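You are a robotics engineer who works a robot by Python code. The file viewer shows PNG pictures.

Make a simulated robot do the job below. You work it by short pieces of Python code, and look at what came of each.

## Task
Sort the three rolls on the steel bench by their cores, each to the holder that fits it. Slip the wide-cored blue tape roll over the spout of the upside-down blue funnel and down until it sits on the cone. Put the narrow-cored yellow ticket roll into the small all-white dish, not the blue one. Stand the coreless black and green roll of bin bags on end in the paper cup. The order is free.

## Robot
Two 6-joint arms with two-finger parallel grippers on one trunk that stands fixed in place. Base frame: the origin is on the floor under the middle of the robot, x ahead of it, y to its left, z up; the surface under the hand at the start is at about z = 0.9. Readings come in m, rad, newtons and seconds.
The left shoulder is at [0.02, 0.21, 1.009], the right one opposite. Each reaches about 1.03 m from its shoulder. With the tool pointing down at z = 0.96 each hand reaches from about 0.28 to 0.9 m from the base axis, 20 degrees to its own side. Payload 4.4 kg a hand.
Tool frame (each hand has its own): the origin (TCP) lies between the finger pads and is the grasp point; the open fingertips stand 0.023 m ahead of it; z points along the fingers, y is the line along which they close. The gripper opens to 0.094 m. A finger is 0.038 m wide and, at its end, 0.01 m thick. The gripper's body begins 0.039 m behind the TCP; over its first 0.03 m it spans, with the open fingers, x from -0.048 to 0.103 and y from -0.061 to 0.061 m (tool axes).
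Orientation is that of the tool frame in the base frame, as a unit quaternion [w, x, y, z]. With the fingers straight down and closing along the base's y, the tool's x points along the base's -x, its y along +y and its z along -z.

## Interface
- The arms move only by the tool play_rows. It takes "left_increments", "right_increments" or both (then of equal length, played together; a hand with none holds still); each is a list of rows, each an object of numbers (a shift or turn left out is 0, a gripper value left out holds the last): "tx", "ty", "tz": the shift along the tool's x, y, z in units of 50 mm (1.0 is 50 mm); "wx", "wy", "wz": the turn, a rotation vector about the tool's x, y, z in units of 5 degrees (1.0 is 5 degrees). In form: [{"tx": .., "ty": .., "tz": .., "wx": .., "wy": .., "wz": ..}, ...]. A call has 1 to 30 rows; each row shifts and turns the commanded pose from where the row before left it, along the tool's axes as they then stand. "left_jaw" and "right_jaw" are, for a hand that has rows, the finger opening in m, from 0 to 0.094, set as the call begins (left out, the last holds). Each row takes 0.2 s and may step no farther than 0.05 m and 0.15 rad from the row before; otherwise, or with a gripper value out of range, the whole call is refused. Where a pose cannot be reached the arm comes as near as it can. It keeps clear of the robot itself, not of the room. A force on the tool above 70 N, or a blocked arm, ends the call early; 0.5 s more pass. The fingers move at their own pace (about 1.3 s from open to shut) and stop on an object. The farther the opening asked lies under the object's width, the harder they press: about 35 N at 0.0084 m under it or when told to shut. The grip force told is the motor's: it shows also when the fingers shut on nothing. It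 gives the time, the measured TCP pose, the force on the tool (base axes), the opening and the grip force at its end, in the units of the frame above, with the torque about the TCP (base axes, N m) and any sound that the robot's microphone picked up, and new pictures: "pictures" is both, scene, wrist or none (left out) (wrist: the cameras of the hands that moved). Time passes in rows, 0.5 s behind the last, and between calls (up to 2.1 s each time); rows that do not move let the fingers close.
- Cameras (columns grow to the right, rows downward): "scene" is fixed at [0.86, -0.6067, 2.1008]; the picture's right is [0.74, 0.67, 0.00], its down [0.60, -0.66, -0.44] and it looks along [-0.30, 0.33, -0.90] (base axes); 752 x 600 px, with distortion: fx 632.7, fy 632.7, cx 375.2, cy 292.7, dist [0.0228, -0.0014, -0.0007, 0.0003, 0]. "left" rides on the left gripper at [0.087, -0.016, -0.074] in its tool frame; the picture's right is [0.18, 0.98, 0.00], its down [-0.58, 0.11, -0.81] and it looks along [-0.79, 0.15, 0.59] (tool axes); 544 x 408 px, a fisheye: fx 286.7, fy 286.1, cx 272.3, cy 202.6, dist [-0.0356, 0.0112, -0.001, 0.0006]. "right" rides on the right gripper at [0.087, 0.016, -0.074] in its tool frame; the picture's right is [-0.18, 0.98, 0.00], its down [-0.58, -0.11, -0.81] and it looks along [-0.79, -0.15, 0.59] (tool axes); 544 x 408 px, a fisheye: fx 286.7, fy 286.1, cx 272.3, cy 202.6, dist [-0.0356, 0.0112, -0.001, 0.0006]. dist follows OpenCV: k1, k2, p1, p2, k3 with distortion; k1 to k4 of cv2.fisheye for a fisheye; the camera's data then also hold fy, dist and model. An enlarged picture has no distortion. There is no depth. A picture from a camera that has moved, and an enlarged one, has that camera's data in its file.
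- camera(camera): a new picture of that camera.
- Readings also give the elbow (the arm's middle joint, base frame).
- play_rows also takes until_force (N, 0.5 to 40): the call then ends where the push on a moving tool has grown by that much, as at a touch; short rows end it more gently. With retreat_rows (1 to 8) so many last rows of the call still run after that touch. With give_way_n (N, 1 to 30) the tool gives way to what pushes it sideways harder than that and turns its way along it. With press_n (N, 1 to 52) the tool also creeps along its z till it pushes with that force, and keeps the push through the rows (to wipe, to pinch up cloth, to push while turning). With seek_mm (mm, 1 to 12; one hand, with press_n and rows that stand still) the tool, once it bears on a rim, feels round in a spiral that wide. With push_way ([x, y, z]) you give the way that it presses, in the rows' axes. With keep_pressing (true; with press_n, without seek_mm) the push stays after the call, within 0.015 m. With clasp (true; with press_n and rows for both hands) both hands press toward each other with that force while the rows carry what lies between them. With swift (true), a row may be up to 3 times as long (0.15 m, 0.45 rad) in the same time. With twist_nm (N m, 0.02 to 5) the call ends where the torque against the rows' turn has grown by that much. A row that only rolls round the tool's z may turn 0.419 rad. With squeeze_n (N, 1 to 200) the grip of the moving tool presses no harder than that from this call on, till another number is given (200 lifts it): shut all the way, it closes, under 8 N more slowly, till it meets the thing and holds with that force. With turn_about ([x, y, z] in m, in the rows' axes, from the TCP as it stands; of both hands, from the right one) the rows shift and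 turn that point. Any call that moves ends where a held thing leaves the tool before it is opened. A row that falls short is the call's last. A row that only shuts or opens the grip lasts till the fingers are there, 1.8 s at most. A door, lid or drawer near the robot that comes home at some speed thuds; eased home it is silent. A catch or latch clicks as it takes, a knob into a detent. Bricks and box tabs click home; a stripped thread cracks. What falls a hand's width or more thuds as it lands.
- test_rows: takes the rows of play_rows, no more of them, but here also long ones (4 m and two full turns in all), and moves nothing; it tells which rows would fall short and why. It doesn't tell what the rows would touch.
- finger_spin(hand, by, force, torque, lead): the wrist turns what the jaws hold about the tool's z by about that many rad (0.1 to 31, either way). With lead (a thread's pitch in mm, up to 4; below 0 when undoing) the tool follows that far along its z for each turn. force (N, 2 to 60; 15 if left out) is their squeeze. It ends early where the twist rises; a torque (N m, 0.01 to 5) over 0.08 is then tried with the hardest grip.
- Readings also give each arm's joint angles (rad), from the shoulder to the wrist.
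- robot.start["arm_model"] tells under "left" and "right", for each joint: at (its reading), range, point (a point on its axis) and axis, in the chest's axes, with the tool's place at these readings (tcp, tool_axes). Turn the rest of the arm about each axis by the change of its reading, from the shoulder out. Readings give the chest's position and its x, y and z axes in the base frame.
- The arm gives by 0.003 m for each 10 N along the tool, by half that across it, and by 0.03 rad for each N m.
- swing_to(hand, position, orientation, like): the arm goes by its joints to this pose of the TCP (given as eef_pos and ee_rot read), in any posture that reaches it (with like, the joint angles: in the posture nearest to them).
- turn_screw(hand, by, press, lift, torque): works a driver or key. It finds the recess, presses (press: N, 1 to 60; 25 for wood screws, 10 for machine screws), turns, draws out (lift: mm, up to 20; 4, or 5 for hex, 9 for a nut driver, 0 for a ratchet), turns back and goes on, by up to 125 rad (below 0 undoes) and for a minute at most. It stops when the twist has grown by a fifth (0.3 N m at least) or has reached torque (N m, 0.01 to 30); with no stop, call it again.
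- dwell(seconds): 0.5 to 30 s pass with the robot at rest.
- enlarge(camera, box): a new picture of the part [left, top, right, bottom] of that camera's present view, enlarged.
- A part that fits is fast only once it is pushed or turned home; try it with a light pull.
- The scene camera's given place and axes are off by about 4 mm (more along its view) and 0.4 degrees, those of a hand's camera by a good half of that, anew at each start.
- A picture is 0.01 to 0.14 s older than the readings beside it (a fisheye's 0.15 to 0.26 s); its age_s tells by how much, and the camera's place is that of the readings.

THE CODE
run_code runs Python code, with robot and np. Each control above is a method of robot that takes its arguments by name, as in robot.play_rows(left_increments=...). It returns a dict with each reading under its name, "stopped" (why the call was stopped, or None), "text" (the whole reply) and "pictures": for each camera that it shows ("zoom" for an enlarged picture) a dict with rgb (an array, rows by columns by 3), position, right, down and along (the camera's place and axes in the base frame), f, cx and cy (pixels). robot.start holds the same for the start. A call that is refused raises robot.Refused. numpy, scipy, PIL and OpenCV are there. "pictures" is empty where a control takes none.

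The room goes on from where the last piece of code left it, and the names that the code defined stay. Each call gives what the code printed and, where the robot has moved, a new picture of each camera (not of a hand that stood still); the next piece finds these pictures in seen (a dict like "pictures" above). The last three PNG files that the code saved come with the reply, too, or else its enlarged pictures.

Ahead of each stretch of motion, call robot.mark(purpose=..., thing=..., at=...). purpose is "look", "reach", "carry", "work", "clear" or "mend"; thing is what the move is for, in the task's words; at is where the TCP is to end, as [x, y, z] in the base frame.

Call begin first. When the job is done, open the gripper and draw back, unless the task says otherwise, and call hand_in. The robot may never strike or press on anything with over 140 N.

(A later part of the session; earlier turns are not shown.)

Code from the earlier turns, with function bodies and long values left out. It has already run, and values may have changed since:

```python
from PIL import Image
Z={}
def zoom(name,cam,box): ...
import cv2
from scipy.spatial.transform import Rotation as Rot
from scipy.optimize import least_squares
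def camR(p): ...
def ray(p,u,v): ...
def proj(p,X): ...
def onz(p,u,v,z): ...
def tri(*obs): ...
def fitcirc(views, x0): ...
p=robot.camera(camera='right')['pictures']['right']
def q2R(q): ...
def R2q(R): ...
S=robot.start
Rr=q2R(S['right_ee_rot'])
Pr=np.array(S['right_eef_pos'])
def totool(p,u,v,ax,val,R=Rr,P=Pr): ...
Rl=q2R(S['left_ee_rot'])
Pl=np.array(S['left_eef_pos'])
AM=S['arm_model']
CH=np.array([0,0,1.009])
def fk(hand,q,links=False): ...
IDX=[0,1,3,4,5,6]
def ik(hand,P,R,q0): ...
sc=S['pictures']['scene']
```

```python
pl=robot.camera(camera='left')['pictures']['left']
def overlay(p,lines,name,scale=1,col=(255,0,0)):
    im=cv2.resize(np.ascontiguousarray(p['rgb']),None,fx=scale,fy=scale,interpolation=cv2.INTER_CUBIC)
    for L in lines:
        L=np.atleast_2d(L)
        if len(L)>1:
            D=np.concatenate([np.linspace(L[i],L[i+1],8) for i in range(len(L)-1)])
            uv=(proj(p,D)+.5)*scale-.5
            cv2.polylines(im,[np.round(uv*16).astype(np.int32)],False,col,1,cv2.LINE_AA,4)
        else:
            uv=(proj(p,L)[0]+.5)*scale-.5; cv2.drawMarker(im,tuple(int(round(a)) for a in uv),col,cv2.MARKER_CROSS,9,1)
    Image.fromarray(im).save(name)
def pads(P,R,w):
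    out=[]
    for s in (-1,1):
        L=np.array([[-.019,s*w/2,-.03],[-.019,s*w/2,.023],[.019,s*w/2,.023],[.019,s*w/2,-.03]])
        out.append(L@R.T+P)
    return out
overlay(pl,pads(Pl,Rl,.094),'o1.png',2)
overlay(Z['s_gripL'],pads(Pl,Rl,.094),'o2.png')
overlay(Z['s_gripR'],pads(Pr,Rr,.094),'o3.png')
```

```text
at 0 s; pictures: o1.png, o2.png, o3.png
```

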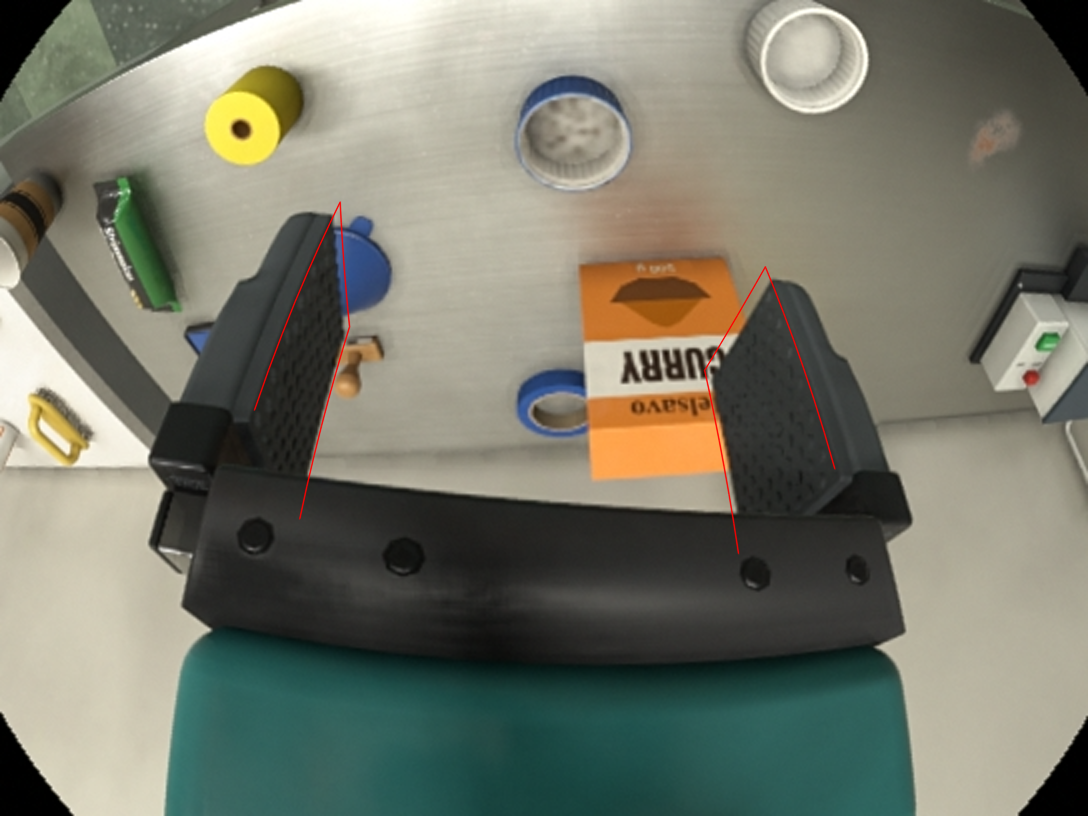

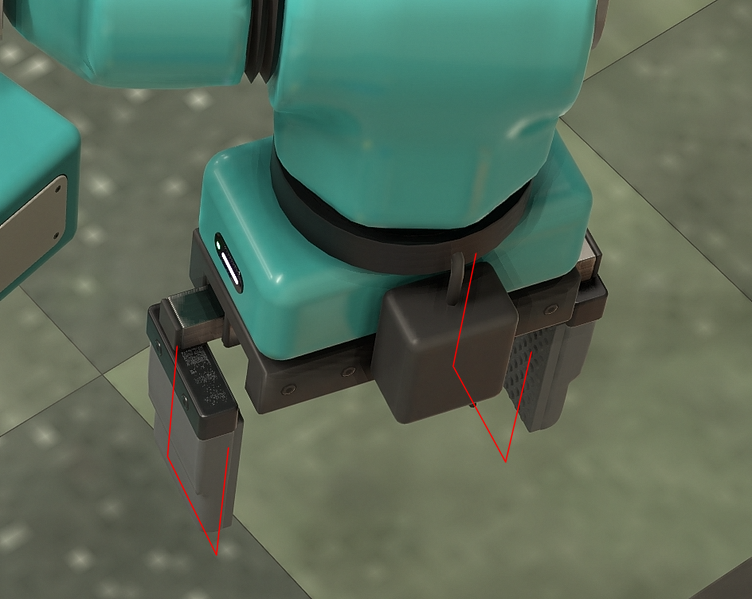

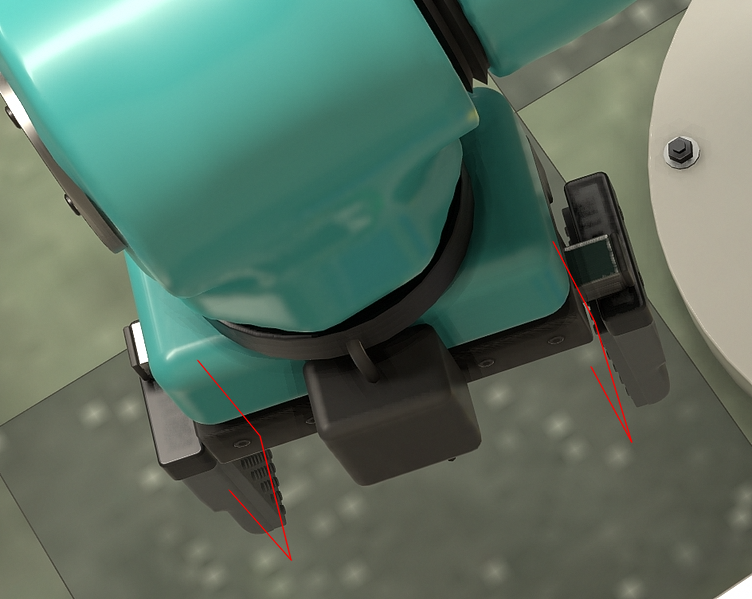

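```python
# bundle adjustment with camera mount corrections
def corr(p,c,extra=None):
    q=dict(p); R=camR(p)
    pos=np.array(p['position'])+R@c[:3]; R2=R@Rot.from_rotvec(c[3:]).as_matrix()
    q['position']=pos; q['right'],q['down'],q['along']=R2.T
    return q
for k in Z: Z[k]['cam']={'s':'scene','l':'left','r':'right'}[k[0]]
Z['l0']=dict(pl,cam='left'); Z['r0']=dict(p,cam='right'); Z['s0']=dict(sc,cam='scene')
PAR={}; OBS=[]
def par(n,v,sig=None): PAR[n]=(np.atleast_1d(np.array(v,float)),None if sig is None else np.atleast_1d(np.array(sig,float))*np.ones(np.size(v)))
par('scene',np.zeros(6),[.004,.004,.006,.007,.007,.007])
for h in ('left','right'): par(h,np.zeros(6),[.0025,.0025,.0035,.004,.004,.004])
par('g',[.026,.018,.038,-.048,.047,-.058,.026],[.02]*7)  # screw x,y1,y2,z, rail y, rail back z, rail x
par('zb',0.905,.02)
def opt(view,fn,uv,sig=1.): OBS.append(('pt',view,fn,np.array(uv,float),sig))
def ocirc(view,fn,pts,sig=1.): OBS.append(('circ',view,fn,np.array(pts,float),sig))
def T_(P,R,f): return lambda v:P+R@np.array(f(v))
def screw(sx,i): return lambda v:[sx*v['g'][0],[-v['g'][2],-v['g'][1],v['g'][1],v['g'][2]][i],v['g'][3]]
def rail(sx,sy,back): return lambda v:[sx*v['g'][6],sy*v['g'][4],v['g'][5] if back else -0.039]
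for i,uv in enumerate([(255,536),(403,556),(755,573),(857,569)]): opt('l0',T_(Pl,Rl,screw(1,i)),(np.array(uv)-.5)/2,1.5)
for i,uv in enumerate([(318,810),(476,812),(1042,775),(1280,743)]): opt('r0',T_(Pr,Rr,screw(1,i)),(np.array(uv)-1)/3,1.5)
for a,uv in [((1,-1,0),(222,463)),((1,1,0),(880,517)),((1,-1,1),(183,605)),((1,1,1),(904,630))]: opt('l0',T_(Pl,Rl,rail(*a)),(np.array(uv)-.5)/2,2.5)
for a,uv in [((1,-1,0),(290,730)),((1,1,0),(1335,637)),((1,-1,1),(245,910)),((1,1,1),(1403,855))]: opt('r0',T_(Pr,Rr,rail(*a)),(np.array(uv)-1)/3,2.5)
for i,uv in [(0,(288,390)),(1,(348,372)),(3,(551,309))]: opt('s_gripL',T_(Pl,Rl,screw(-1,i)),uv,3)
for i,uv in [(0,(241,443)),(2,(488,363)),(3,(557,340))]: opt('s_gripR',T_(Pr,Rr,screw(-1,i)),uv,3)
opt('s_gripL',T_(Pl,Rl,rail(-1,-1,0)),(262,414),4); opt('s_gripL',T_(Pl,Rl,rail(-1,1,0)),(572,318),4)
opt('s_gripR',T_(Pr,Rr,rail(-1,-1,0)),(222,462),4); opt('s_gripR',T_(Pr,Rr,rail(-1,1,0)),(591,340),4)
par('tip',[.018,.022],[.002,.002])
def tip(sx,sy): return lambda v:[sx*v['tip'][0],sy*.047,v['tip'][1]]
for a,uv in [((1,-1),(334,213)),((-1,-1),(346,328)),((1,1),(773,279)),((-1,1),(711,378))]: opt('l0',T_(Pl,Rl,tip(*a)),(np.array(uv)-.5)/2,2)
for a,uv in [((1,-1),(465,379)),((-1,-1),(558,535)),((1,1),(1143,270)),((-1,1),(1124,455))]: opt('r0',T_(Pr,Rr,tip(*a)),(np.array(uv)-1)/3,2)
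def point(n,obs,sig=1.2):
    if n not in PAR: par(n,tri(*[(Z[k],u,v) for k,u,v in obs])[0])
    for k,u,v in obs: opt(k,(lambda v_,n=n:v_[n][:3]),(u,v),sig)
par('yel',[.525,-.32,.965,.033])
point('yel',[('s_fun',193.5,104),('r_fun',166,214),('l_yel',372,286)])
ocirc('s_fun',lambda v:v['yel'],[(132,104),(193,47),(256,107),(196,164)])
ocirc('l_yel',lambda v:v['yel'],[(325,264),(350,239),(417,301),(393,327)])
ocirc('r_fun',lambda v:v['yel'],[(124,245),(142,272),(213,172),(195,145)])
ocirc('s_fun',lambda v:np.r_[v['yel'][:2],v['zb'],v['yel'][3]],[(197,198),(160,186)],2)
ocirc('l_yel',lambda v:np.r_[v['yel'][:2],v['zb'],v['yel'][3]],[(380,213),(437,268),(416,231)],1.5)
point('spout',[('s_fun',437,372),('r_fun',171.5,452.5)])
point('b1',[('s_cup',408,103),('r_cup',336,107),('l_yel',169,306)])
point('b2',[('s_cup',505,57),('r_cup',425,75),('l_yel',226,310)])
point('b3',[('s_cup',660,414),('r_cup',464,380),('l_yel',331,460)])
point('b4',[('s_cup',560,465),('r_cup',400,394)])
par('corner',[.375,-.673])
for k,uv in [('s_cup',(63,156)),('r_cup',(38,74))]: opt(k,lambda v:np.r_[v['corner'],v['zb']],uv,2.5)
point('cu1',[('s0',545,341),('l_tape',209,375)],2); point('cu2',[('s0',575,381),('l_tape',213,453)],2)
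par('cup',[.461,-.646,1.017,.045])
ocirc('s_cup',lambda v:v['cup'],[(59,195),(165,84),(260,165),(150,283),(97,112),(231,106),(235,238),(88,263)],2)
ocirc('r_cup',lambda v:v['cup'],[(69,222),(135,153),(237,264),(175,336),(91,291),(218,201),(219,313),(92,169)],2)
par('dish',[.604,.113,.95,.045])
ocirc('s_dish',lambda v:v['dish'],[(358,133),(437,66),(529,147),(450,212)],2)
ocirc('l_dish',lambda v:v['dish'],[(131,315),(183,377),(325,225),(272,162)],2)
par('tape',[1.009,-.19,.925,.057,.04])
ocirc('s_tape',lambda v:v['tape'][:4],[(214,275),(362,121),(558,320),(410,470)],2)
ocirc('s_tape',lambda v:v['tape'][[0,1,2,4]],[(260,280),(372,166),(512,315),(400,422)],2)
ocirc('s_tape',lambda v:np.r_[v['tape'][:2],v['zb'],v['tape'][3]],[(195,285),(385,479)],2)
ocirc('l_tape',lambda v:v['tape'][[0,1,2,4]],[(114,345),(165,316),(160,376)],1.5)
ocirc('r_fun',lambda v:v['tape'][[0,1,2,4]],[(235,506),(247,512),(294,478),(284,472)],1.5)
par('fun',[.003,.058],[.003,.02])
ocirc('s_fun',lambda v:np.r_[v['spout'][:2],v['zb']+v['fun'][0],v['fun'][1]],[(316,430),(532,430),(424,540),(405,323)],2)
ocirc('r_fun',lambda v:np.r_[v['spout'][:2],v['zb']+v['fun'][0],v['fun'][1]],[(94,430),(113,453),(180,388),(158,367)],1.5)
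TH=np.linspace(0,2*np.pi,181)
def circ(c): return np.stack([c[0]+c[3]*np.cos(TH),c[1]+c[3]*np.sin(TH),c[2]+0*TH],1)
def solve(verbose=True):
    names=list(PAR); x0=np.concatenate([SOL.get(n,PAR[n][0]) for n in names])
    def un(x):
        v={};i=0
        for n in names: m=len(PAR[n][0]); v[n]=x[i:i+m]; i+=m
        return v
    def res(x,det=False):
        v=un(x); out=[]; C={}
        for kind,view,fn,uv,sig in OBS:
            if view not in C:
                C[view]=corr(Z[view],v[Z[view]['cam']])
                if 'pose' in Z[view]: C[view]=corr(C[view],v[Z[view]['pose']])
            c=C[view]
            if kind=='pt': r=(proj(c,fn(v))[0]-uv)/sig
            else:
                E=proj(c,circ(fn(v))); r=[]
                for a in uv:
                    M=(E[1:]+E[:-1])/2; j=np.argmin(((M-a)**2).sum(1)); t=E[j+1]-E[j]; t/=np.linalg.norm(t)
                    d=a-E[j]; r.append((t[0]*d[1]-t[1]*d[0])/sig)
                r=np.array(r)
            out.append(r)
            if det and np.abs(r).max()>2.2: print('  big',kind,view,uv[:2].tolist(),r.round(1))
        for n in names:
            if PAR[n][1] is not None: out.append((v[n]-PAR[n][0])/PAR[n][1])
        return np.concatenate(out)
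    s=least_squares(res,x0,x_scale=.002,loss='soft_l1',f_scale=2,max_nfev=30)
    SOL.update(un(s.x)); sd=un(np.sqrt(np.diag(np.linalg.pinv(s.jac.T@s.jac))))
    res(s.x,True)
    if verbose:
        for n in names: print(n,SOL[n],'+-',(sd[n]*1000).round(1))
SOL={}
solve()
```

```text
scene [-0.0014  0.0004  0.0076 -0.0072 -0.0021 -0.0105] +- [1.9 2.4 1.3 2.4 2.  1.4]
left [-0.0005 -0.0026  0.0029  0.001  -0.0014  0.001 ] +- [0.3 0.6 0.6 2.6 1.8 2. ]
right [ 0.0018  0.0047  0.0062  0.0015  0.0049 -0.0024] +- [0.3 0.6 0.6 2.7 1.8 1.8]
g [ 0.0253  0.0216  0.0394 -0.0478  0.047  -0.0578  0.0246] +- [0.7 0.2 0.3 0.5 0.4 0.5 0.8]
zb [0.8998] +- [1.9]
tip [0.0178 0.023 ] +- [0.5 0.7]
yel [ 0.5282 -0.3236  0.9575  0.0338] +- [0.9 0.7 1.3 0.2]
spout [ 0.7292 -0.3588  1.0237] +- [1.  0.8 2.3]
b1 [ 0.4963 -0.5458  0.9219] +- [1.1 0.9 1.9]
b2 [ 0.5147 -0.4973  0.9232] +- [1.  0.9 1.8]
b3 [ 0.6923 -0.5643  0.9242] +- [1.2 0.9 1.9]
b4 [ 0.674  -0.612   0.9215] +- [1.2 1.  2.1]
corner [ 0.3824 -0.6804] +- [1.5 1.5]
cu1 [ 0.8002 -0.1205  1.0983] +- [3.1 1.2 2.5]
cu2 [ 0.8805 -0.1366  1.0963] +- [3.8 1.5 2.6]
cup [ 0.469  -0.651   1.0133  0.0449] +- [1.  1.  1.7 0.3]
dish [0.6042 0.1078 0.9457 0.045 ] +- [1.  1.5 2.6 0.4]
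tape [ 1.0082 -0.1942  0.9244  0.056   0.0411] +- [1.4 1.1 2.1 0.3 0.3]
fun [0.0039 0.0578] +- [2.1 0.5]
at 0 s; pictures: none, as the robot has not moved
```

```python
def zoom(name,cam,box):
    r=robot.enlarge(camera=cam,box=box)
    p=dict(r['pictures']['zoom'],cam=cam); Z[name]=p
    Image.fromarray(p['rgb']).save(f'{name}.png')
    return p
def C(name):
    c=corr(Z[name],SOL[Z[name]['cam']])
    if 'pose' in Z[name] and Z[name]['pose'] in SOL: c=corr(c,SOL[Z[name]['pose']])
    return c
zoom('s_dish2','scene',[480,208,555,268])
zoom('l_dish2','left',[368,0,440,60])
zoom('s_cup2','scene',[150,412,240,484])
```

```text
at 0 s; pictures: s_dish2.png, l_dish2.png, s_cup2.png
```

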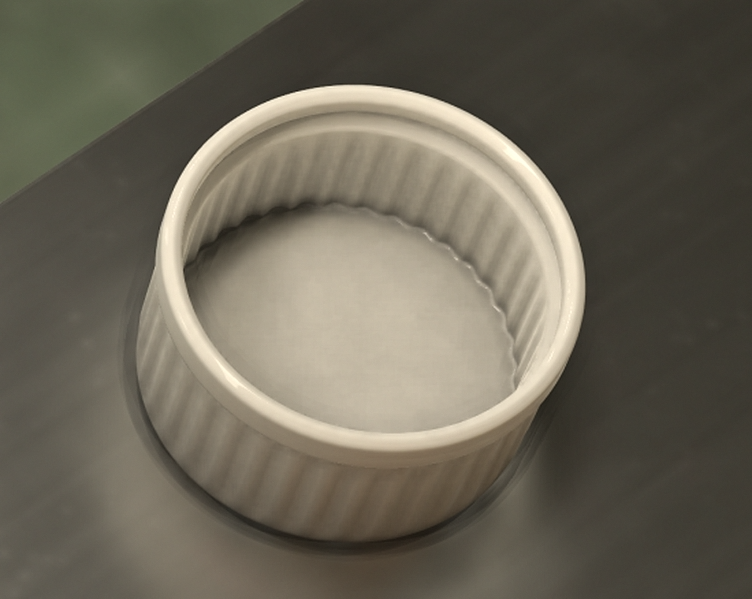

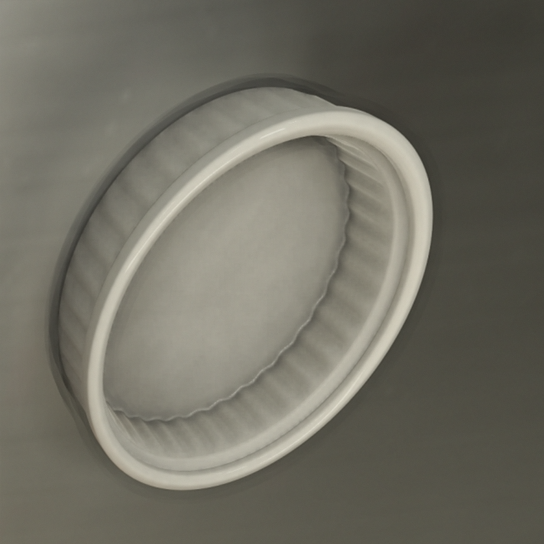

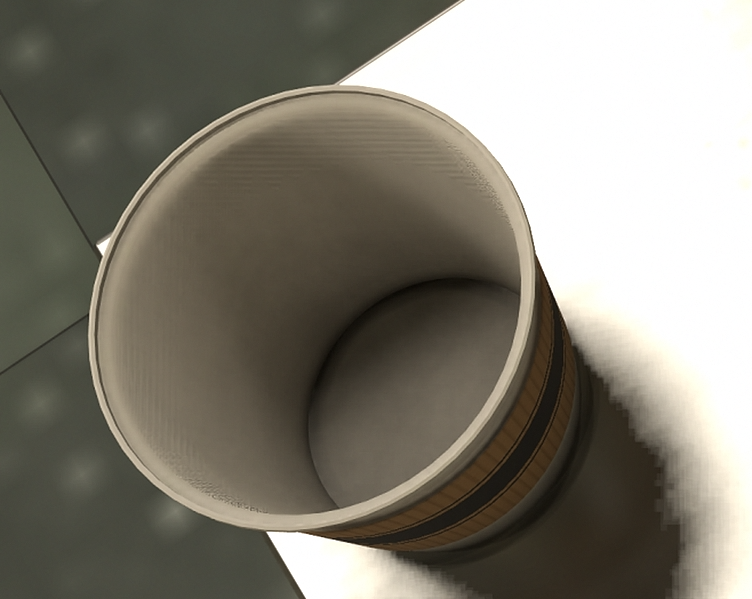

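```python
ocirc('s_dish2',lambda v:v['dish'],[(159,245),(355,85),(585,290),(390,452)][:3],3)
par('dishin',[.04,.905,.037,.042])
ocirc('s_dish2',lambda v:np.r_[v['dish'][:3],v['dishin'][0]],[(182,250),(360,111),(562,290),(390,431)],3)
ocirc('l_dish2',lambda v:np.r_[v['dish'][:3],v['dishin'][0]],[(102,385),(180,472),(411,225),(315,136)],3)
ocirc('s_dish2',lambda v:np.r_[v['dish'][:2],v['dishin'][1:3]],[(200,250),(260,217),(335,205),(430,234),(490,290),(516,370)],3)
ocirc('l_dish2',lambda v:np.r_[v['dish'][:2],v['dishin'][1:3]],[(115,410),(170,419),(250,384),(320,302),(349,210),(335,148)],3)
ocirc('s_dish2',lambda v:np.r_[v['dish'][:2],v['zb']+.002,v['dishin'][3]],[(136,350),(200,485),(350,541),(470,505)],4)
ocirc('l_dish2',lambda v:np.r_[v['dish'][:2],v['zb']+.002,v['dishin'][3]],[(59,325),(130,165),(265,87)],4)
par('cupin',[.905,.03])
ocirc('s_cup2',lambda v:np.r_[v['cup'][:2],v['cupin']],[(335,505),(308,425),(350,325),(455,279),(515,289)],3)
ocirc('r_cup',lambda v:np.r_[v['cup'][:2],v['cupin']],[(136,178),(150,212),(187,232),(215,221)],2)
solve()
# motion helpers
from scipy.spatial.transform import Slerp
from scipy.interpolate import PchipInterpolator, CubicSpline
ST={k:S[k] for k in S if k not in('pictures','arm_model')}
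def upd(r):
    for k in r:
        if k not in('pictures',): ST[k]=r[k]
    return r
def pose(h): return np.array(ST[h+'_eef_pos']),q2R(ST[h+'_ee_rot'])
def torows(poses,P0,R0):
    rows=[]
    for P,R in poses:
        t=R0.T@(P-P0)/.05; w=Rot.from_matrix(R0.T@R).as_rotvec()/np.radians(5)
        rows.append({k:round(float(a),5) for k,a in zip(('tx','ty','tz','wx','wy','wz'),np.r_[t,w])}); P0,R0=P,R
    return rows
def bez(pts,s):
    pts=[np.array(a,float) for a in pts]
    while len(pts)>1: pts=[(1-s)*a+s*b for a,b in zip(pts[:-1],pts[1:])]
    return pts[0]
def sm(s,a=0,b=1): x=np.clip((s-a)/(b-a),0,1); return x*x*(3-2*x)
def slerp(R0,R1,s): return R0@Rot.from_rotvec(s*Rot.from_matrix(R0.T@R1).as_rotvec()).as_matrix()
def timed(fn,v=.04,w=.12,ramp=2.5):
    ss=np.linspace(0,1,301); ps=[fn(s) for s in ss]
    d=[max(np.linalg.norm(b[0]-a[0])/v,Rot.from_matrix(a[1].T@b[1]).magnitude()/w,1e-9) for a,b in zip(ps[:-1],ps[1:])]
    L=np.r_[0,np.cumsum(d)]; n=int(np.ceil(L[-1]+ramp))
    k=np.arange(n)+.5; vel=np.minimum(1,np.minimum(k,n-k)/ramp); c=np.cumsum(vel)/vel.sum()*L[-1]
    return [fn(np.interp(x,L,ss)) for x in c]
def line(P0,R0,P1,R1=None): 
    R1=R0 if R1 is None else R1
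    return lambda s:(P0+(np.array(P1)-P0)*s,slerp(R0,R1,s))
def show(r,h):
    print({k:r[k] for k in r if k.startswith(h) or k in('stopped','t')}); 
    print([l for l in r['text'].split('\n') if not l.startswith(('left_','right_','chest','t:'))])
def play(h,poses,jaw=None,hold=0,**kw):
    rows=torows(poses,*pose(h))+[{'tx':0.}]*hold
    a={h+'_increments':rows}
    if jaw is not None: a[h+'_jaw']=jaw
    r=upd(robot.play_rows(**a,**kw)); show(r,h); return r
def test(h,poses):
    r=robot.test_rows(**{h+'_increments':torows(poses,*pose(h))}); print(len(poses),r['text'])
def Rdown(yaw):  # yaw: direction of tool -x
    return Rot.from_euler('z',yaw,degrees=True).as_matrix()@np.diag([-1.,1,-1])
P0,R0=pose('left'); Y=SOL['yel']
RY=Rdown(-30); PH=np.array([Y[0],Y[1],1.02])
path=timed(lambda s:(bez([P0,[Y[0],Y[1]+.06,1.20],PH+[0,0,.08],PH],s),slerp(R0,RY,s)))
test('left',path)
```

```text
scene [-0.0006  0.0007  0.0076 -0.007  -0.003  -0.0103] +- [1.7 2.1 1.3 2.  1.8 1.3]
left [-0.0004 -0.0026  0.0028  0.0014 -0.0016  0.0012] +- [0.3 0.6 0.6 2.5 1.6 1.8]
right [ 0.0018  0.0047  0.0062  0.0017  0.0046 -0.0028] +- [0.3 0.6 0.6 2.5 1.7 1.7]
g [ 0.0253  0.0216  0.0394 -0.0478  0.047  -0.0578  0.0247] +- [0.7 0.2 0.3 0.5 0.4 0.5 0.7]
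zb [0.8997] +- [1.7]
tip [0.0179 0.023 ] +- [0.5 0.7]
yel [ 0.528  -0.3237  0.9572  0.0338] +- [0.8 0.6 1.1 0.2]
spout [ 0.729  -0.3589  1.0235] +- [0.9 0.7 2.2]
b1 [ 0.496  -0.546   0.9217] +- [1.  0.8 1.7]
b2 [ 0.5144 -0.4975  0.923 ] +- [1.  0.8 1.6]
b3 [ 0.6921 -0.5645  0.924 ] +- [1.1 0.8 1.8]
b4 [ 0.6738 -0.6122  0.9213] +- [1.1 0.9 2. ]
corner [ 0.3821 -0.6806] +- [1.4 1.4]
cu1 [ 0.8001 -0.1206  1.0982] +- [3.1 1.2 2.5]
cu2 [ 0.8805 -0.1367  1.0962] +- [3.8 1.5 2.6]
cup [ 0.4688 -0.6513  1.0131  0.0449] +- [0.9 0.8 1.6 0.3]
dish [0.6046 0.108  0.9446 0.0451] +- [0.9 1.2 1.9 0.3]
tape [ 1.0079 -0.1943  0.9242  0.056   0.0411] +- [1.2 1.  2.  0.3 0.3]
fun [0.0038 0.0578] +- [2.1 0.5]
dishin [0.04   0.908  0.0382 0.0425] +- [0.3 2.4 0.5 0.7]
cupin [0.9028 0.0296] +- [2.9 0.6]
12 every row is in reach
at 0 s; pictures: scene
```

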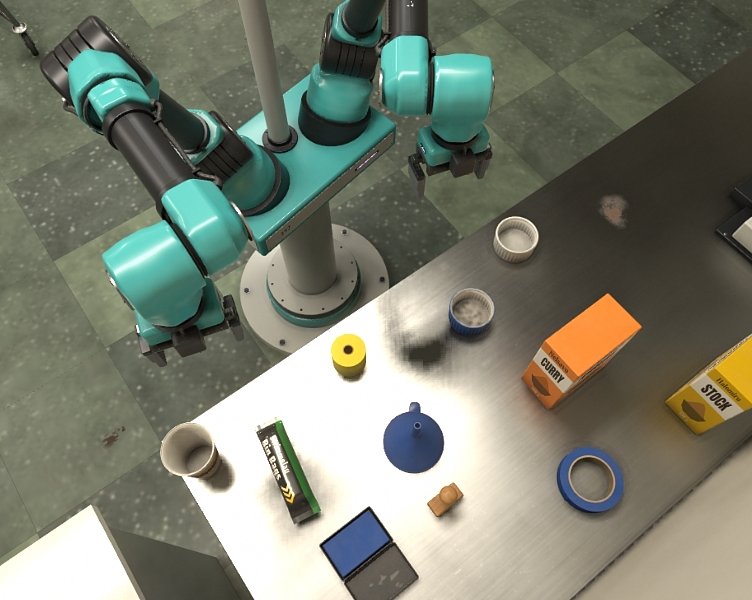

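```python
robot.mark(purpose='reach',thing='yellow ticket roll',at=[float(Y[0]),float(Y[1]),0.966])
r=play('left',path,jaw=0.09)
print(PH,R2q(RY))
NP=[0]
def newpose():
    NP[0]+=1; n=f'p{NP[0]}'; par(n,np.zeros(6),[.0005]*3+[.002]*3); return n
pz=newpose()
zoom('l_y2','left',[170,10,400,220])['pose']=pz
Y=SOL['yel']
overlay(C('l_y2'),[circ(Y),Y[:3]],'o1.png',2)
```

```text
{'stopped': None, 't': 2.9, 'left_eef_pos': [0.5306, -0.324, 1.0212], 'left_ee_rot': [-0.003, 0.257, 0.966, 0.0], 'left_ft_force': [-0.3, -0.3, 0.7], 'left_torque': [-0.04, -0.02, 0.02], 'left_grip_width': 0.0901, 'left_grip_force': 0.0, 'left_joint angles': [-0.927, 1.091, 0.0, 1.148, -0.218, 1.199, 0.518], 'left_elbow': [0.2796, -0.0542, 1.2964], "left joints allow a turn about the tool's z of": [3.491, -2.443]}
["left joints allow a turn about the tool's z of: [3.491, -2.443]"]
[ 0.528  -0.3237  1.02  ] [0.0, 0.2588190451025207, 0.9659258262890682, 0.0]
at 3 s; pictures: scene, left, l_y2.png, o1.png
```

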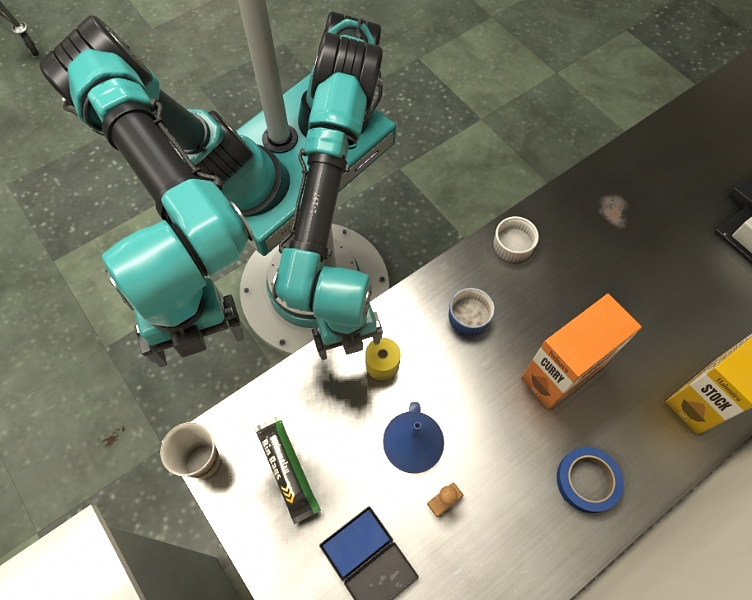

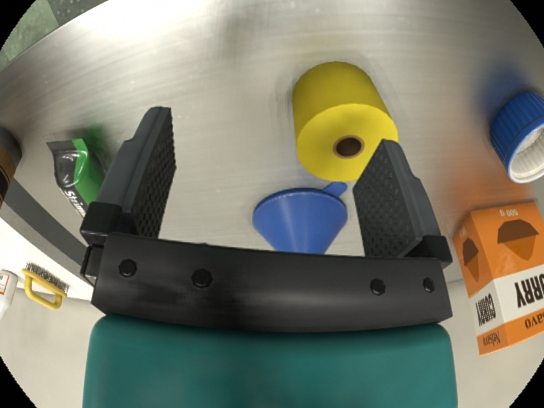

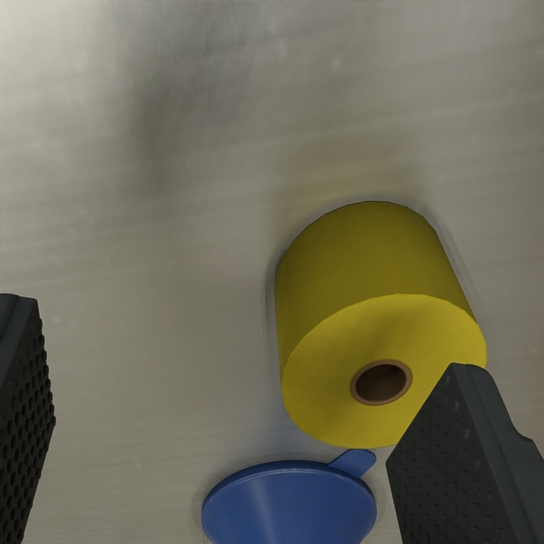

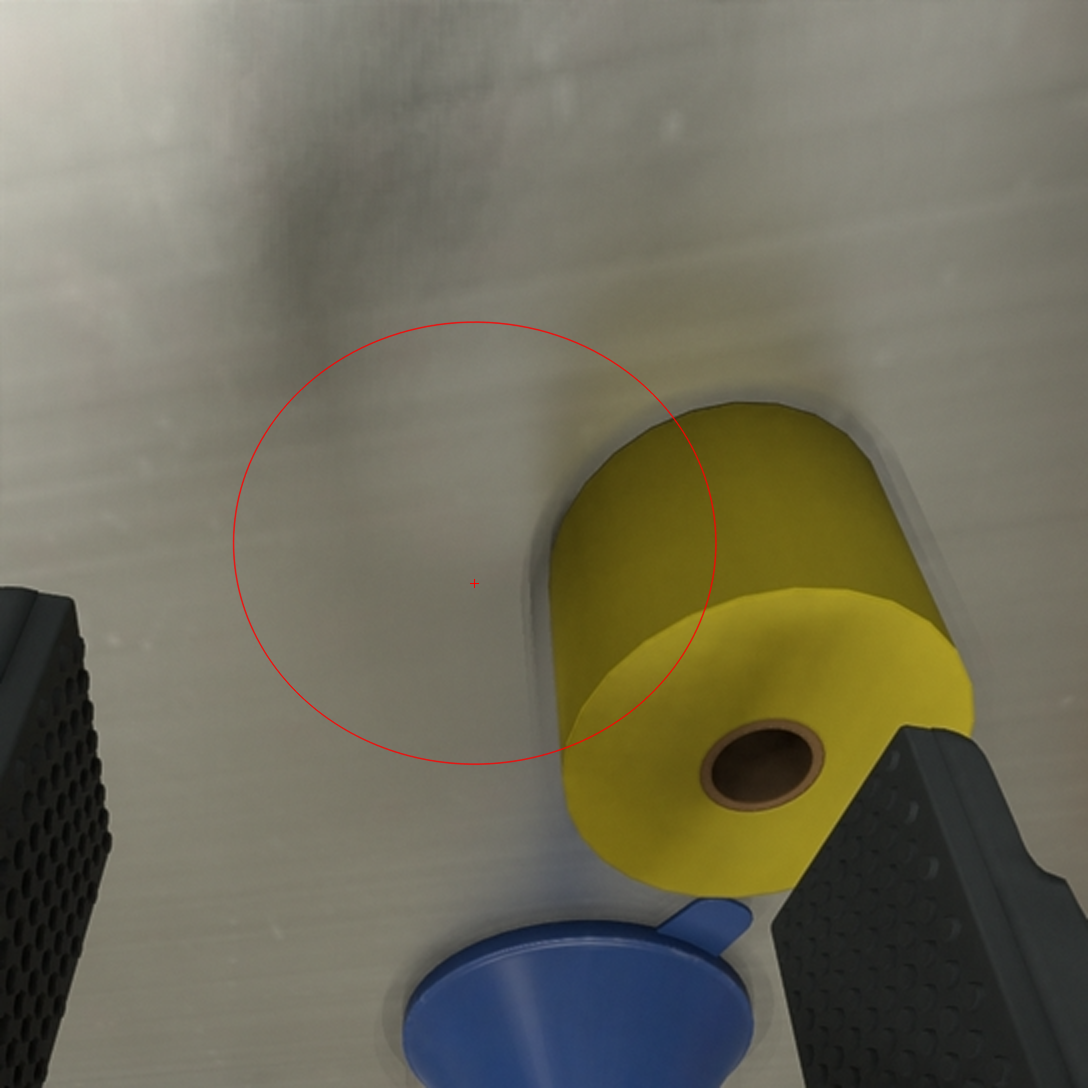

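```python
s1=robot.camera(camera='scene')['pictures']['scene']
a=cv2.GaussianBlur(s1['rgb'].astype(np.float32),(5,5),0); b=cv2.GaussianBlur(sc['rgb'].astype(np.float32),(5,5),0)
Image.fromarray(np.clip(np.abs(a-b)*3,0,255).astype(np.uint8)).save('diff.png')
zoom('s_y2','scene',[310,320,490,490])
print(onz(C('l_y2'),381,382.5,0.957))
```

```text
[ 0.5766 -0.289   0.957 ]
at 3 s; pictures: diff.png, s_y2.png
```

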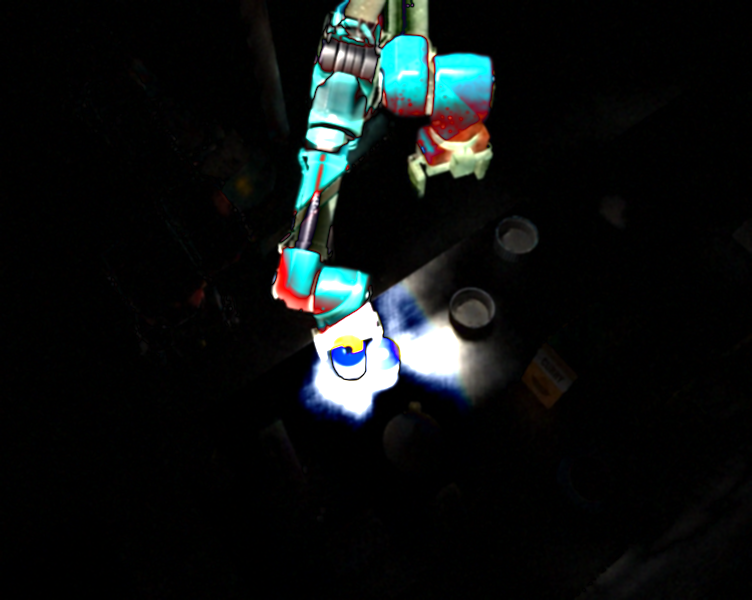

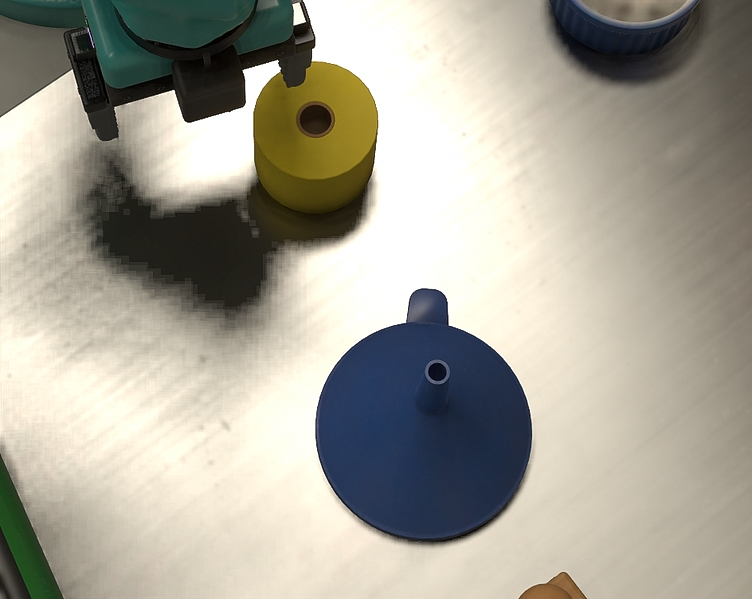

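```python
par('yel2',[.5766,-.289])
y2=lambda v:np.r_[v['yel2'],v['yel'][2:]]
opt('s_y2',lambda v:y2(v)[:3],(315.5,119),1.2); opt('l_y2',lambda v:y2(v)[:3],(381,382.5),1.2)
ocirc('l_y2',y2,[(281,383),(320,322),(405,294),(486,350),(360,448),(300,430)],1.5)
ocirc('l_y2',lambda v:np.r_[v['yel2'],v['zb'],v['yel'][3]],[(290,245),(375,201),(425,218)],1.5)
ocirc('s_y2',y2,[(253,119),(378,121),(317,179),(322,62)],1.5)
ocirc('l_y2',lambda v:np.r_[v['spout'][:2],v['zb'],v['fun'][1]],[(202,510),(240,470),(295,460),(376,507)],3)
solve()
overlay(C('l_y2'),[circ(y2(SOL)),y2(SOL)[:3]],'o1.png',1)
```

```text
big pt s_y2 [315.5, 119.0] [-2.4  0.4]
  big circ l_y2 [[202.0, 510.0], [240.0, 470.0]] [-2.3 -1.5 -1.   1.8]
scene [ 0.0014  0.0019  0.0069 -0.0058 -0.0053 -0.0092] +- [1.7 2.1 1.3 2.  1.8 1.3]
left [-0.0002 -0.0024  0.0029  0.0041 -0.0031  0.0015] +- [0.3 0.5 0.6 2.4 1.6 1.7]
right [ 0.0019  0.0048  0.0061  0.0034  0.0031 -0.0049] +- [0.3 0.5 0.6 2.3 1.7 1.7]
g [ 0.0255  0.0215  0.0393 -0.0478  0.0469 -0.0578  0.0247] +- [0.6 0.2 0.3 0.5 0.5 0.5 0.7]
zb [0.8991] +- [1.4]
tip [0.0179 0.0232] +- [0.5 0.8]
yel [ 0.5269 -0.3239  0.956   0.034 ] +- [0.8 0.6 1.  0.2]
spout [ 0.7284 -0.3589  1.0216] +- [0.9 0.7 2.2]
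b1 [ 0.4947 -0.5466  0.9211] +- [0.9 0.8 1.6]
b2 [ 0.5132 -0.498   0.9223] +- [0.9 0.8 1.6]
b3 [ 0.6911 -0.5651  0.9228] +- [1.  0.8 1.8]
b4 [ 0.6728 -0.6128  0.9201] +- [1.1 0.9 2. ]
corner [ 0.3806 -0.6815] +- [1.3 1.4]
cu1 [ 0.7997 -0.1208  1.0972] +- [3.  1.2 2.5]
cu2 [ 0.88  -0.137  1.095] +- [3.7 1.5 2.6]
cup [ 0.4677 -0.652   1.0126  0.045 ] +- [0.9 0.8 1.6 0.3]
dish [0.6037 0.1078 0.9444 0.0451] +- [0.9 1.2 1.9 0.3]
tape [ 1.0072 -0.1947  0.9225  0.0561  0.0411] +- [1.2 1.  1.9 0.3 0.3]
fun [0.0028 0.0577] +- [2.  0.5]
dishin [0.04   0.9076 0.0383 0.0424] +- [0.3 2.3 0.5 0.6]
cupin [0.9028 0.0296] +- [2.9 0.6]
p1 [ 0.0026  0.0006  0.0001 -0.001   0.0016  0.0015] +- [0.9 0.5 0.5 1.9 2.2 2.2]
yel2 [ 0.5795 -0.2863] +- [0.8 0.8]
at 3 s; pictures: o1.png
```

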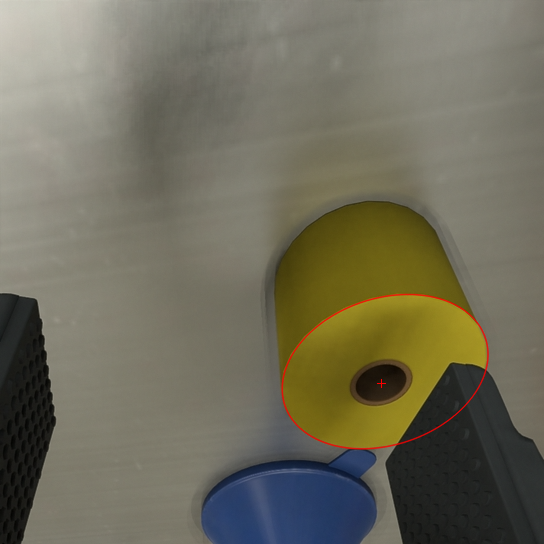

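```python
def Cw(name): return corr(Z[name],SOL[Z[name]['cam']])
print(onz(Cw('l_y2'),381,382.5,0.956))
PG=np.array([0.5775,-0.2880,0.965])
P0,R0=pose('left')
path=timed(lambda s:(bez([P0,[PG[0],PG[1],1.025],[PG[0],PG[1],1.01],PG],s),slerp(R0,RY,s)),v=.025)
robot.mark(purpose='reach',thing='yellow ticket roll',at=PG.tolist())
r=play('left',path)
zoom('l_y3','left',[130,50,430,270])
P,R=pose('left')
overlay(Cw('l_y3'),[circ(np.r_[P[:2],.956,.034]),np.r_[P[:2],.956]],'o1.png',2)
```

```text
[ 0.5772 -0.2889  0.956 ]
{'stopped': None, 't': 4.7, 'left_eef_pos': [0.576, -0.2882, 0.9639], 'left_ee_rot': [0.003, 0.261, 0.965, 0.0], 'left_ft_force': [-0.3, -0.1, -0.1], 'left_torque': [-0.03, 0.01, -0.02], 'left_grip_width': 0.0901, 'left_grip_force': 0.1, 'left_joint angles': [-0.836, 1.133, 0.0, 1.183, -0.265, 1.1, 0.461], 'left_elbow': [0.3152, -0.0413, 1.2733], "left joints allow a turn about the tool's z of": [3.316, -2.443]}
["left joints allow a turn about the tool's z of: [3.316, -2.443]"]
at 5 s; pictures: scene, left, l_y3.png, o1.png
```

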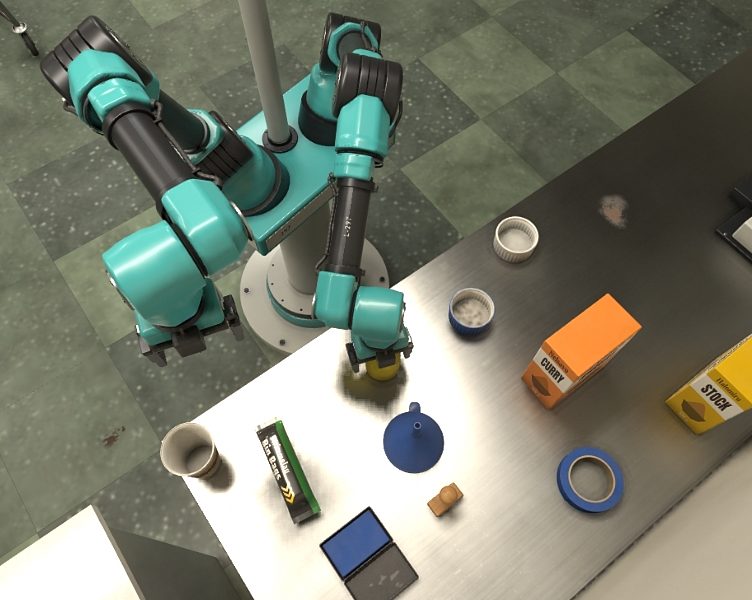

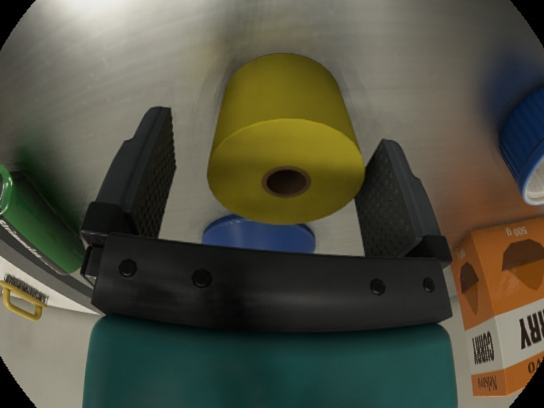

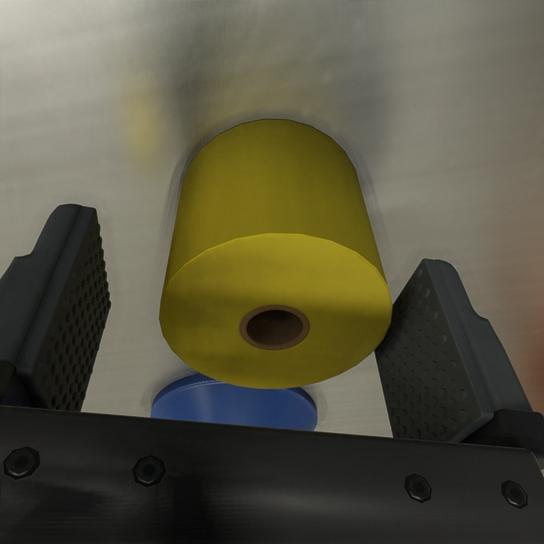

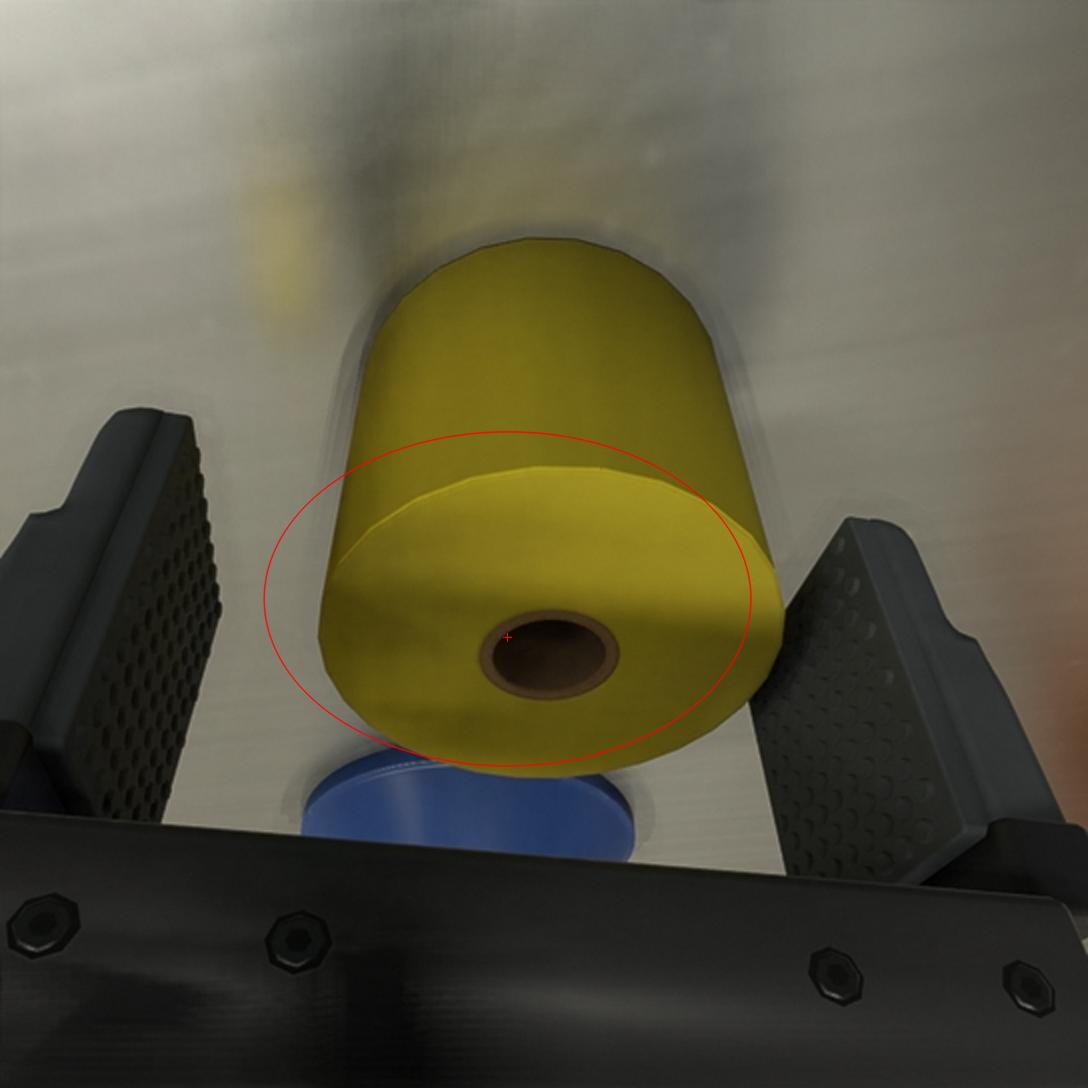

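```python
zoom('s_y3','scene',[310,320,490,490])
print(onz(Cw('l_y3'),274.5,327,0.956), onz(C('s_y2'),315.5,119,.956))
for n in ('l_y2','l_y3','l0'): print(n,Z[n]['position'],Z[n]['along'],Z[n]['age_s'])
print(fk('left',[-0.927, 1.091, 0.0, 1.148, -0.218, 1.199, 0.518]), fk('left',ST['left_joint angles']), fk('left',S['left_joint angles']))
P,R=pose('left'); print(R.T@(Z['l_y3']['position']-P), Rl.T@(Z['l0']['position']-Pl))
print(q2R([-0.003, 0.257, 0.966, 0.0]).T@(Z['l_y2']['position']-np.array([0.5306, -0.324, 1.0212])))
Image.fromarray((Z['s_y3']['rgb']//2+Z['s_y2']['rgb']//2)[:300,150:500]).resize((1050,900),Image.LANCZOS).save('o2.png')
```

```text
[ 0.5817 -0.2836  0.956 ] [ 0.5805 -0.285   0.956 ]
l_y2 [ 0.4474 -0.295   1.0935] [ 0.7586 -0.2641 -0.5957] 0.183
l_y3 [ 0.4924 -0.2577  1.0379] [ 0.7617 -0.2714 -0.5883] 0.196
l0 [ 0.4391 -0.0511  1.3465] [ 0.774  -0.2247 -0.592 ] 0.178
(array([ 0.5299, -0.3239,  1.0206]), array([[-0.8679,  0.4969, -0.0059],
       [ 0.4969,  0.8679,  0.0007],
       [ 0.0055, -0.0022, -1.    ]])) (array([ 0.5767, -0.2887,  0.9645]), array([[-0.8641,  0.5034,  0.0057],
       [ 0.5034,  0.8641, -0.0012],
       [-0.0055,  0.002 , -1.    ]])) (array([ 0.5248, -0.0765,  1.2734]), array([[-0.8932,  0.4498,  0.001 ],
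       [ 0.4498,  0.8932,  0.0006],
       [-0.0005,  0.0011, -1.    ]]))
[ 0.0871 -0.0157 -0.0745] [ 0.0869 -0.0165 -0.0741]
[ 0.087  -0.0163 -0.0718]
at 5 s; pictures: s_y3.png, o2.png
```

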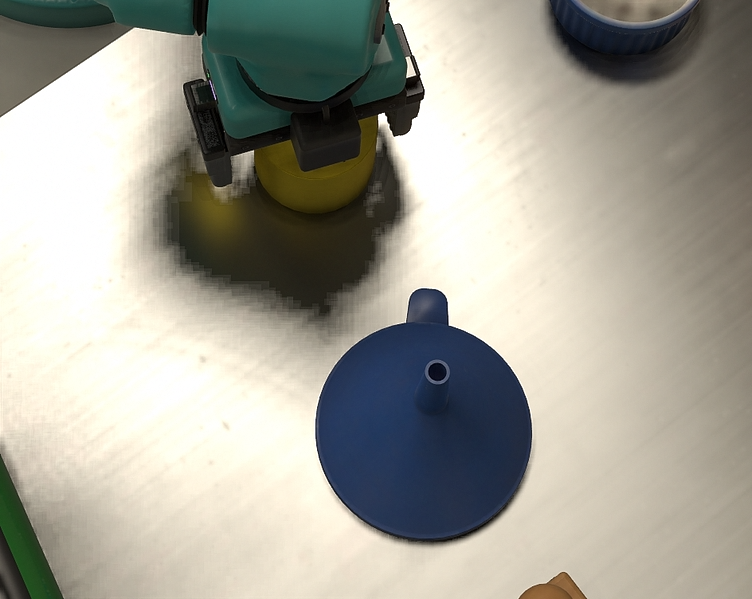

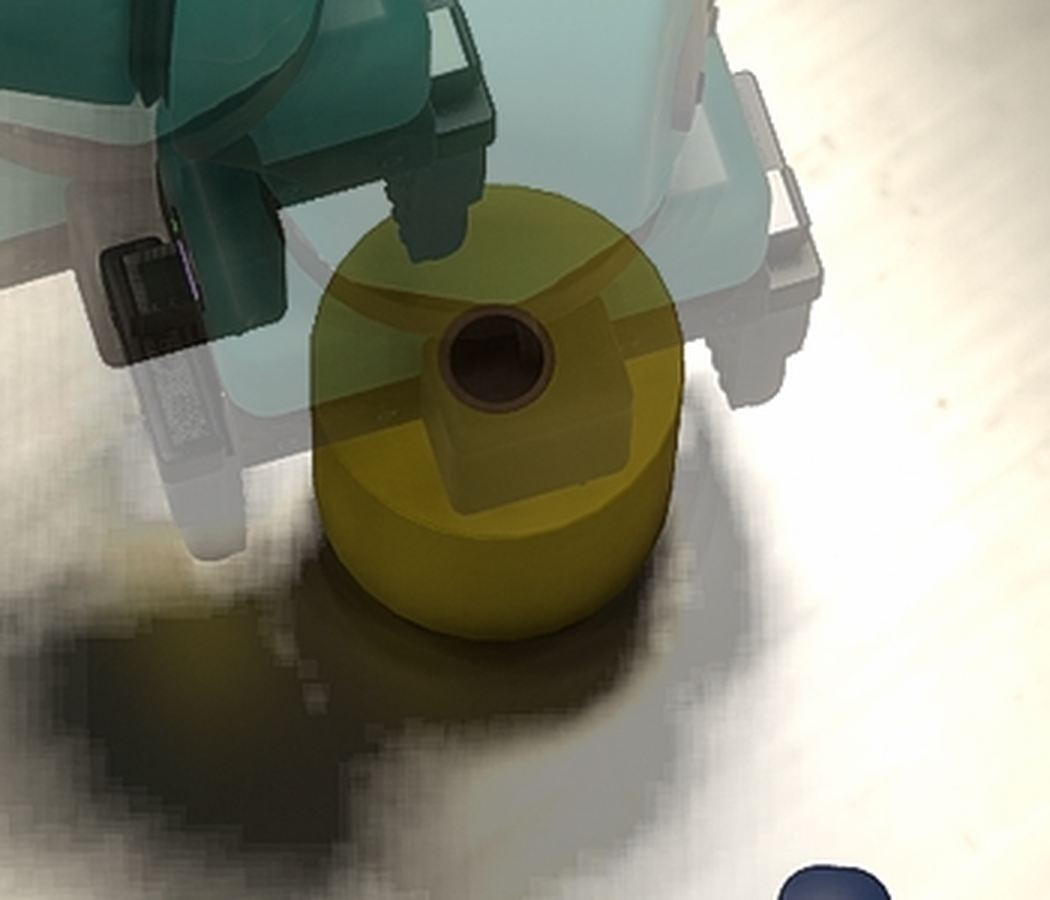

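```python
OBS[:]=[o for o in OBS if o[1]!='l_y2']
zoom('l_y4','left',[130,50,430,270])['pose']='p1'
print(Z['l_y4']['position'],Z['l_y4']['along'])
print(onz(Cw('l_y4'),274.5,327,0.956))
Image.fromarray(Z['l_y4']['rgb']).resize((1088,1088),Image.BICUBIC).save('o1.png')
print(np.abs(Z['l_y4']['rgb'].astype(int)-Z['l_y3']['rgb']).mean())
```

```text
[ 0.4924 -0.2577  1.0379] [ 0.7617 -0.2714 -0.5883]
[ 0.5817 -0.2836  0.956 ]
1.5367680849913494
at 5 s; pictures: l_y4.png, o1.png
```

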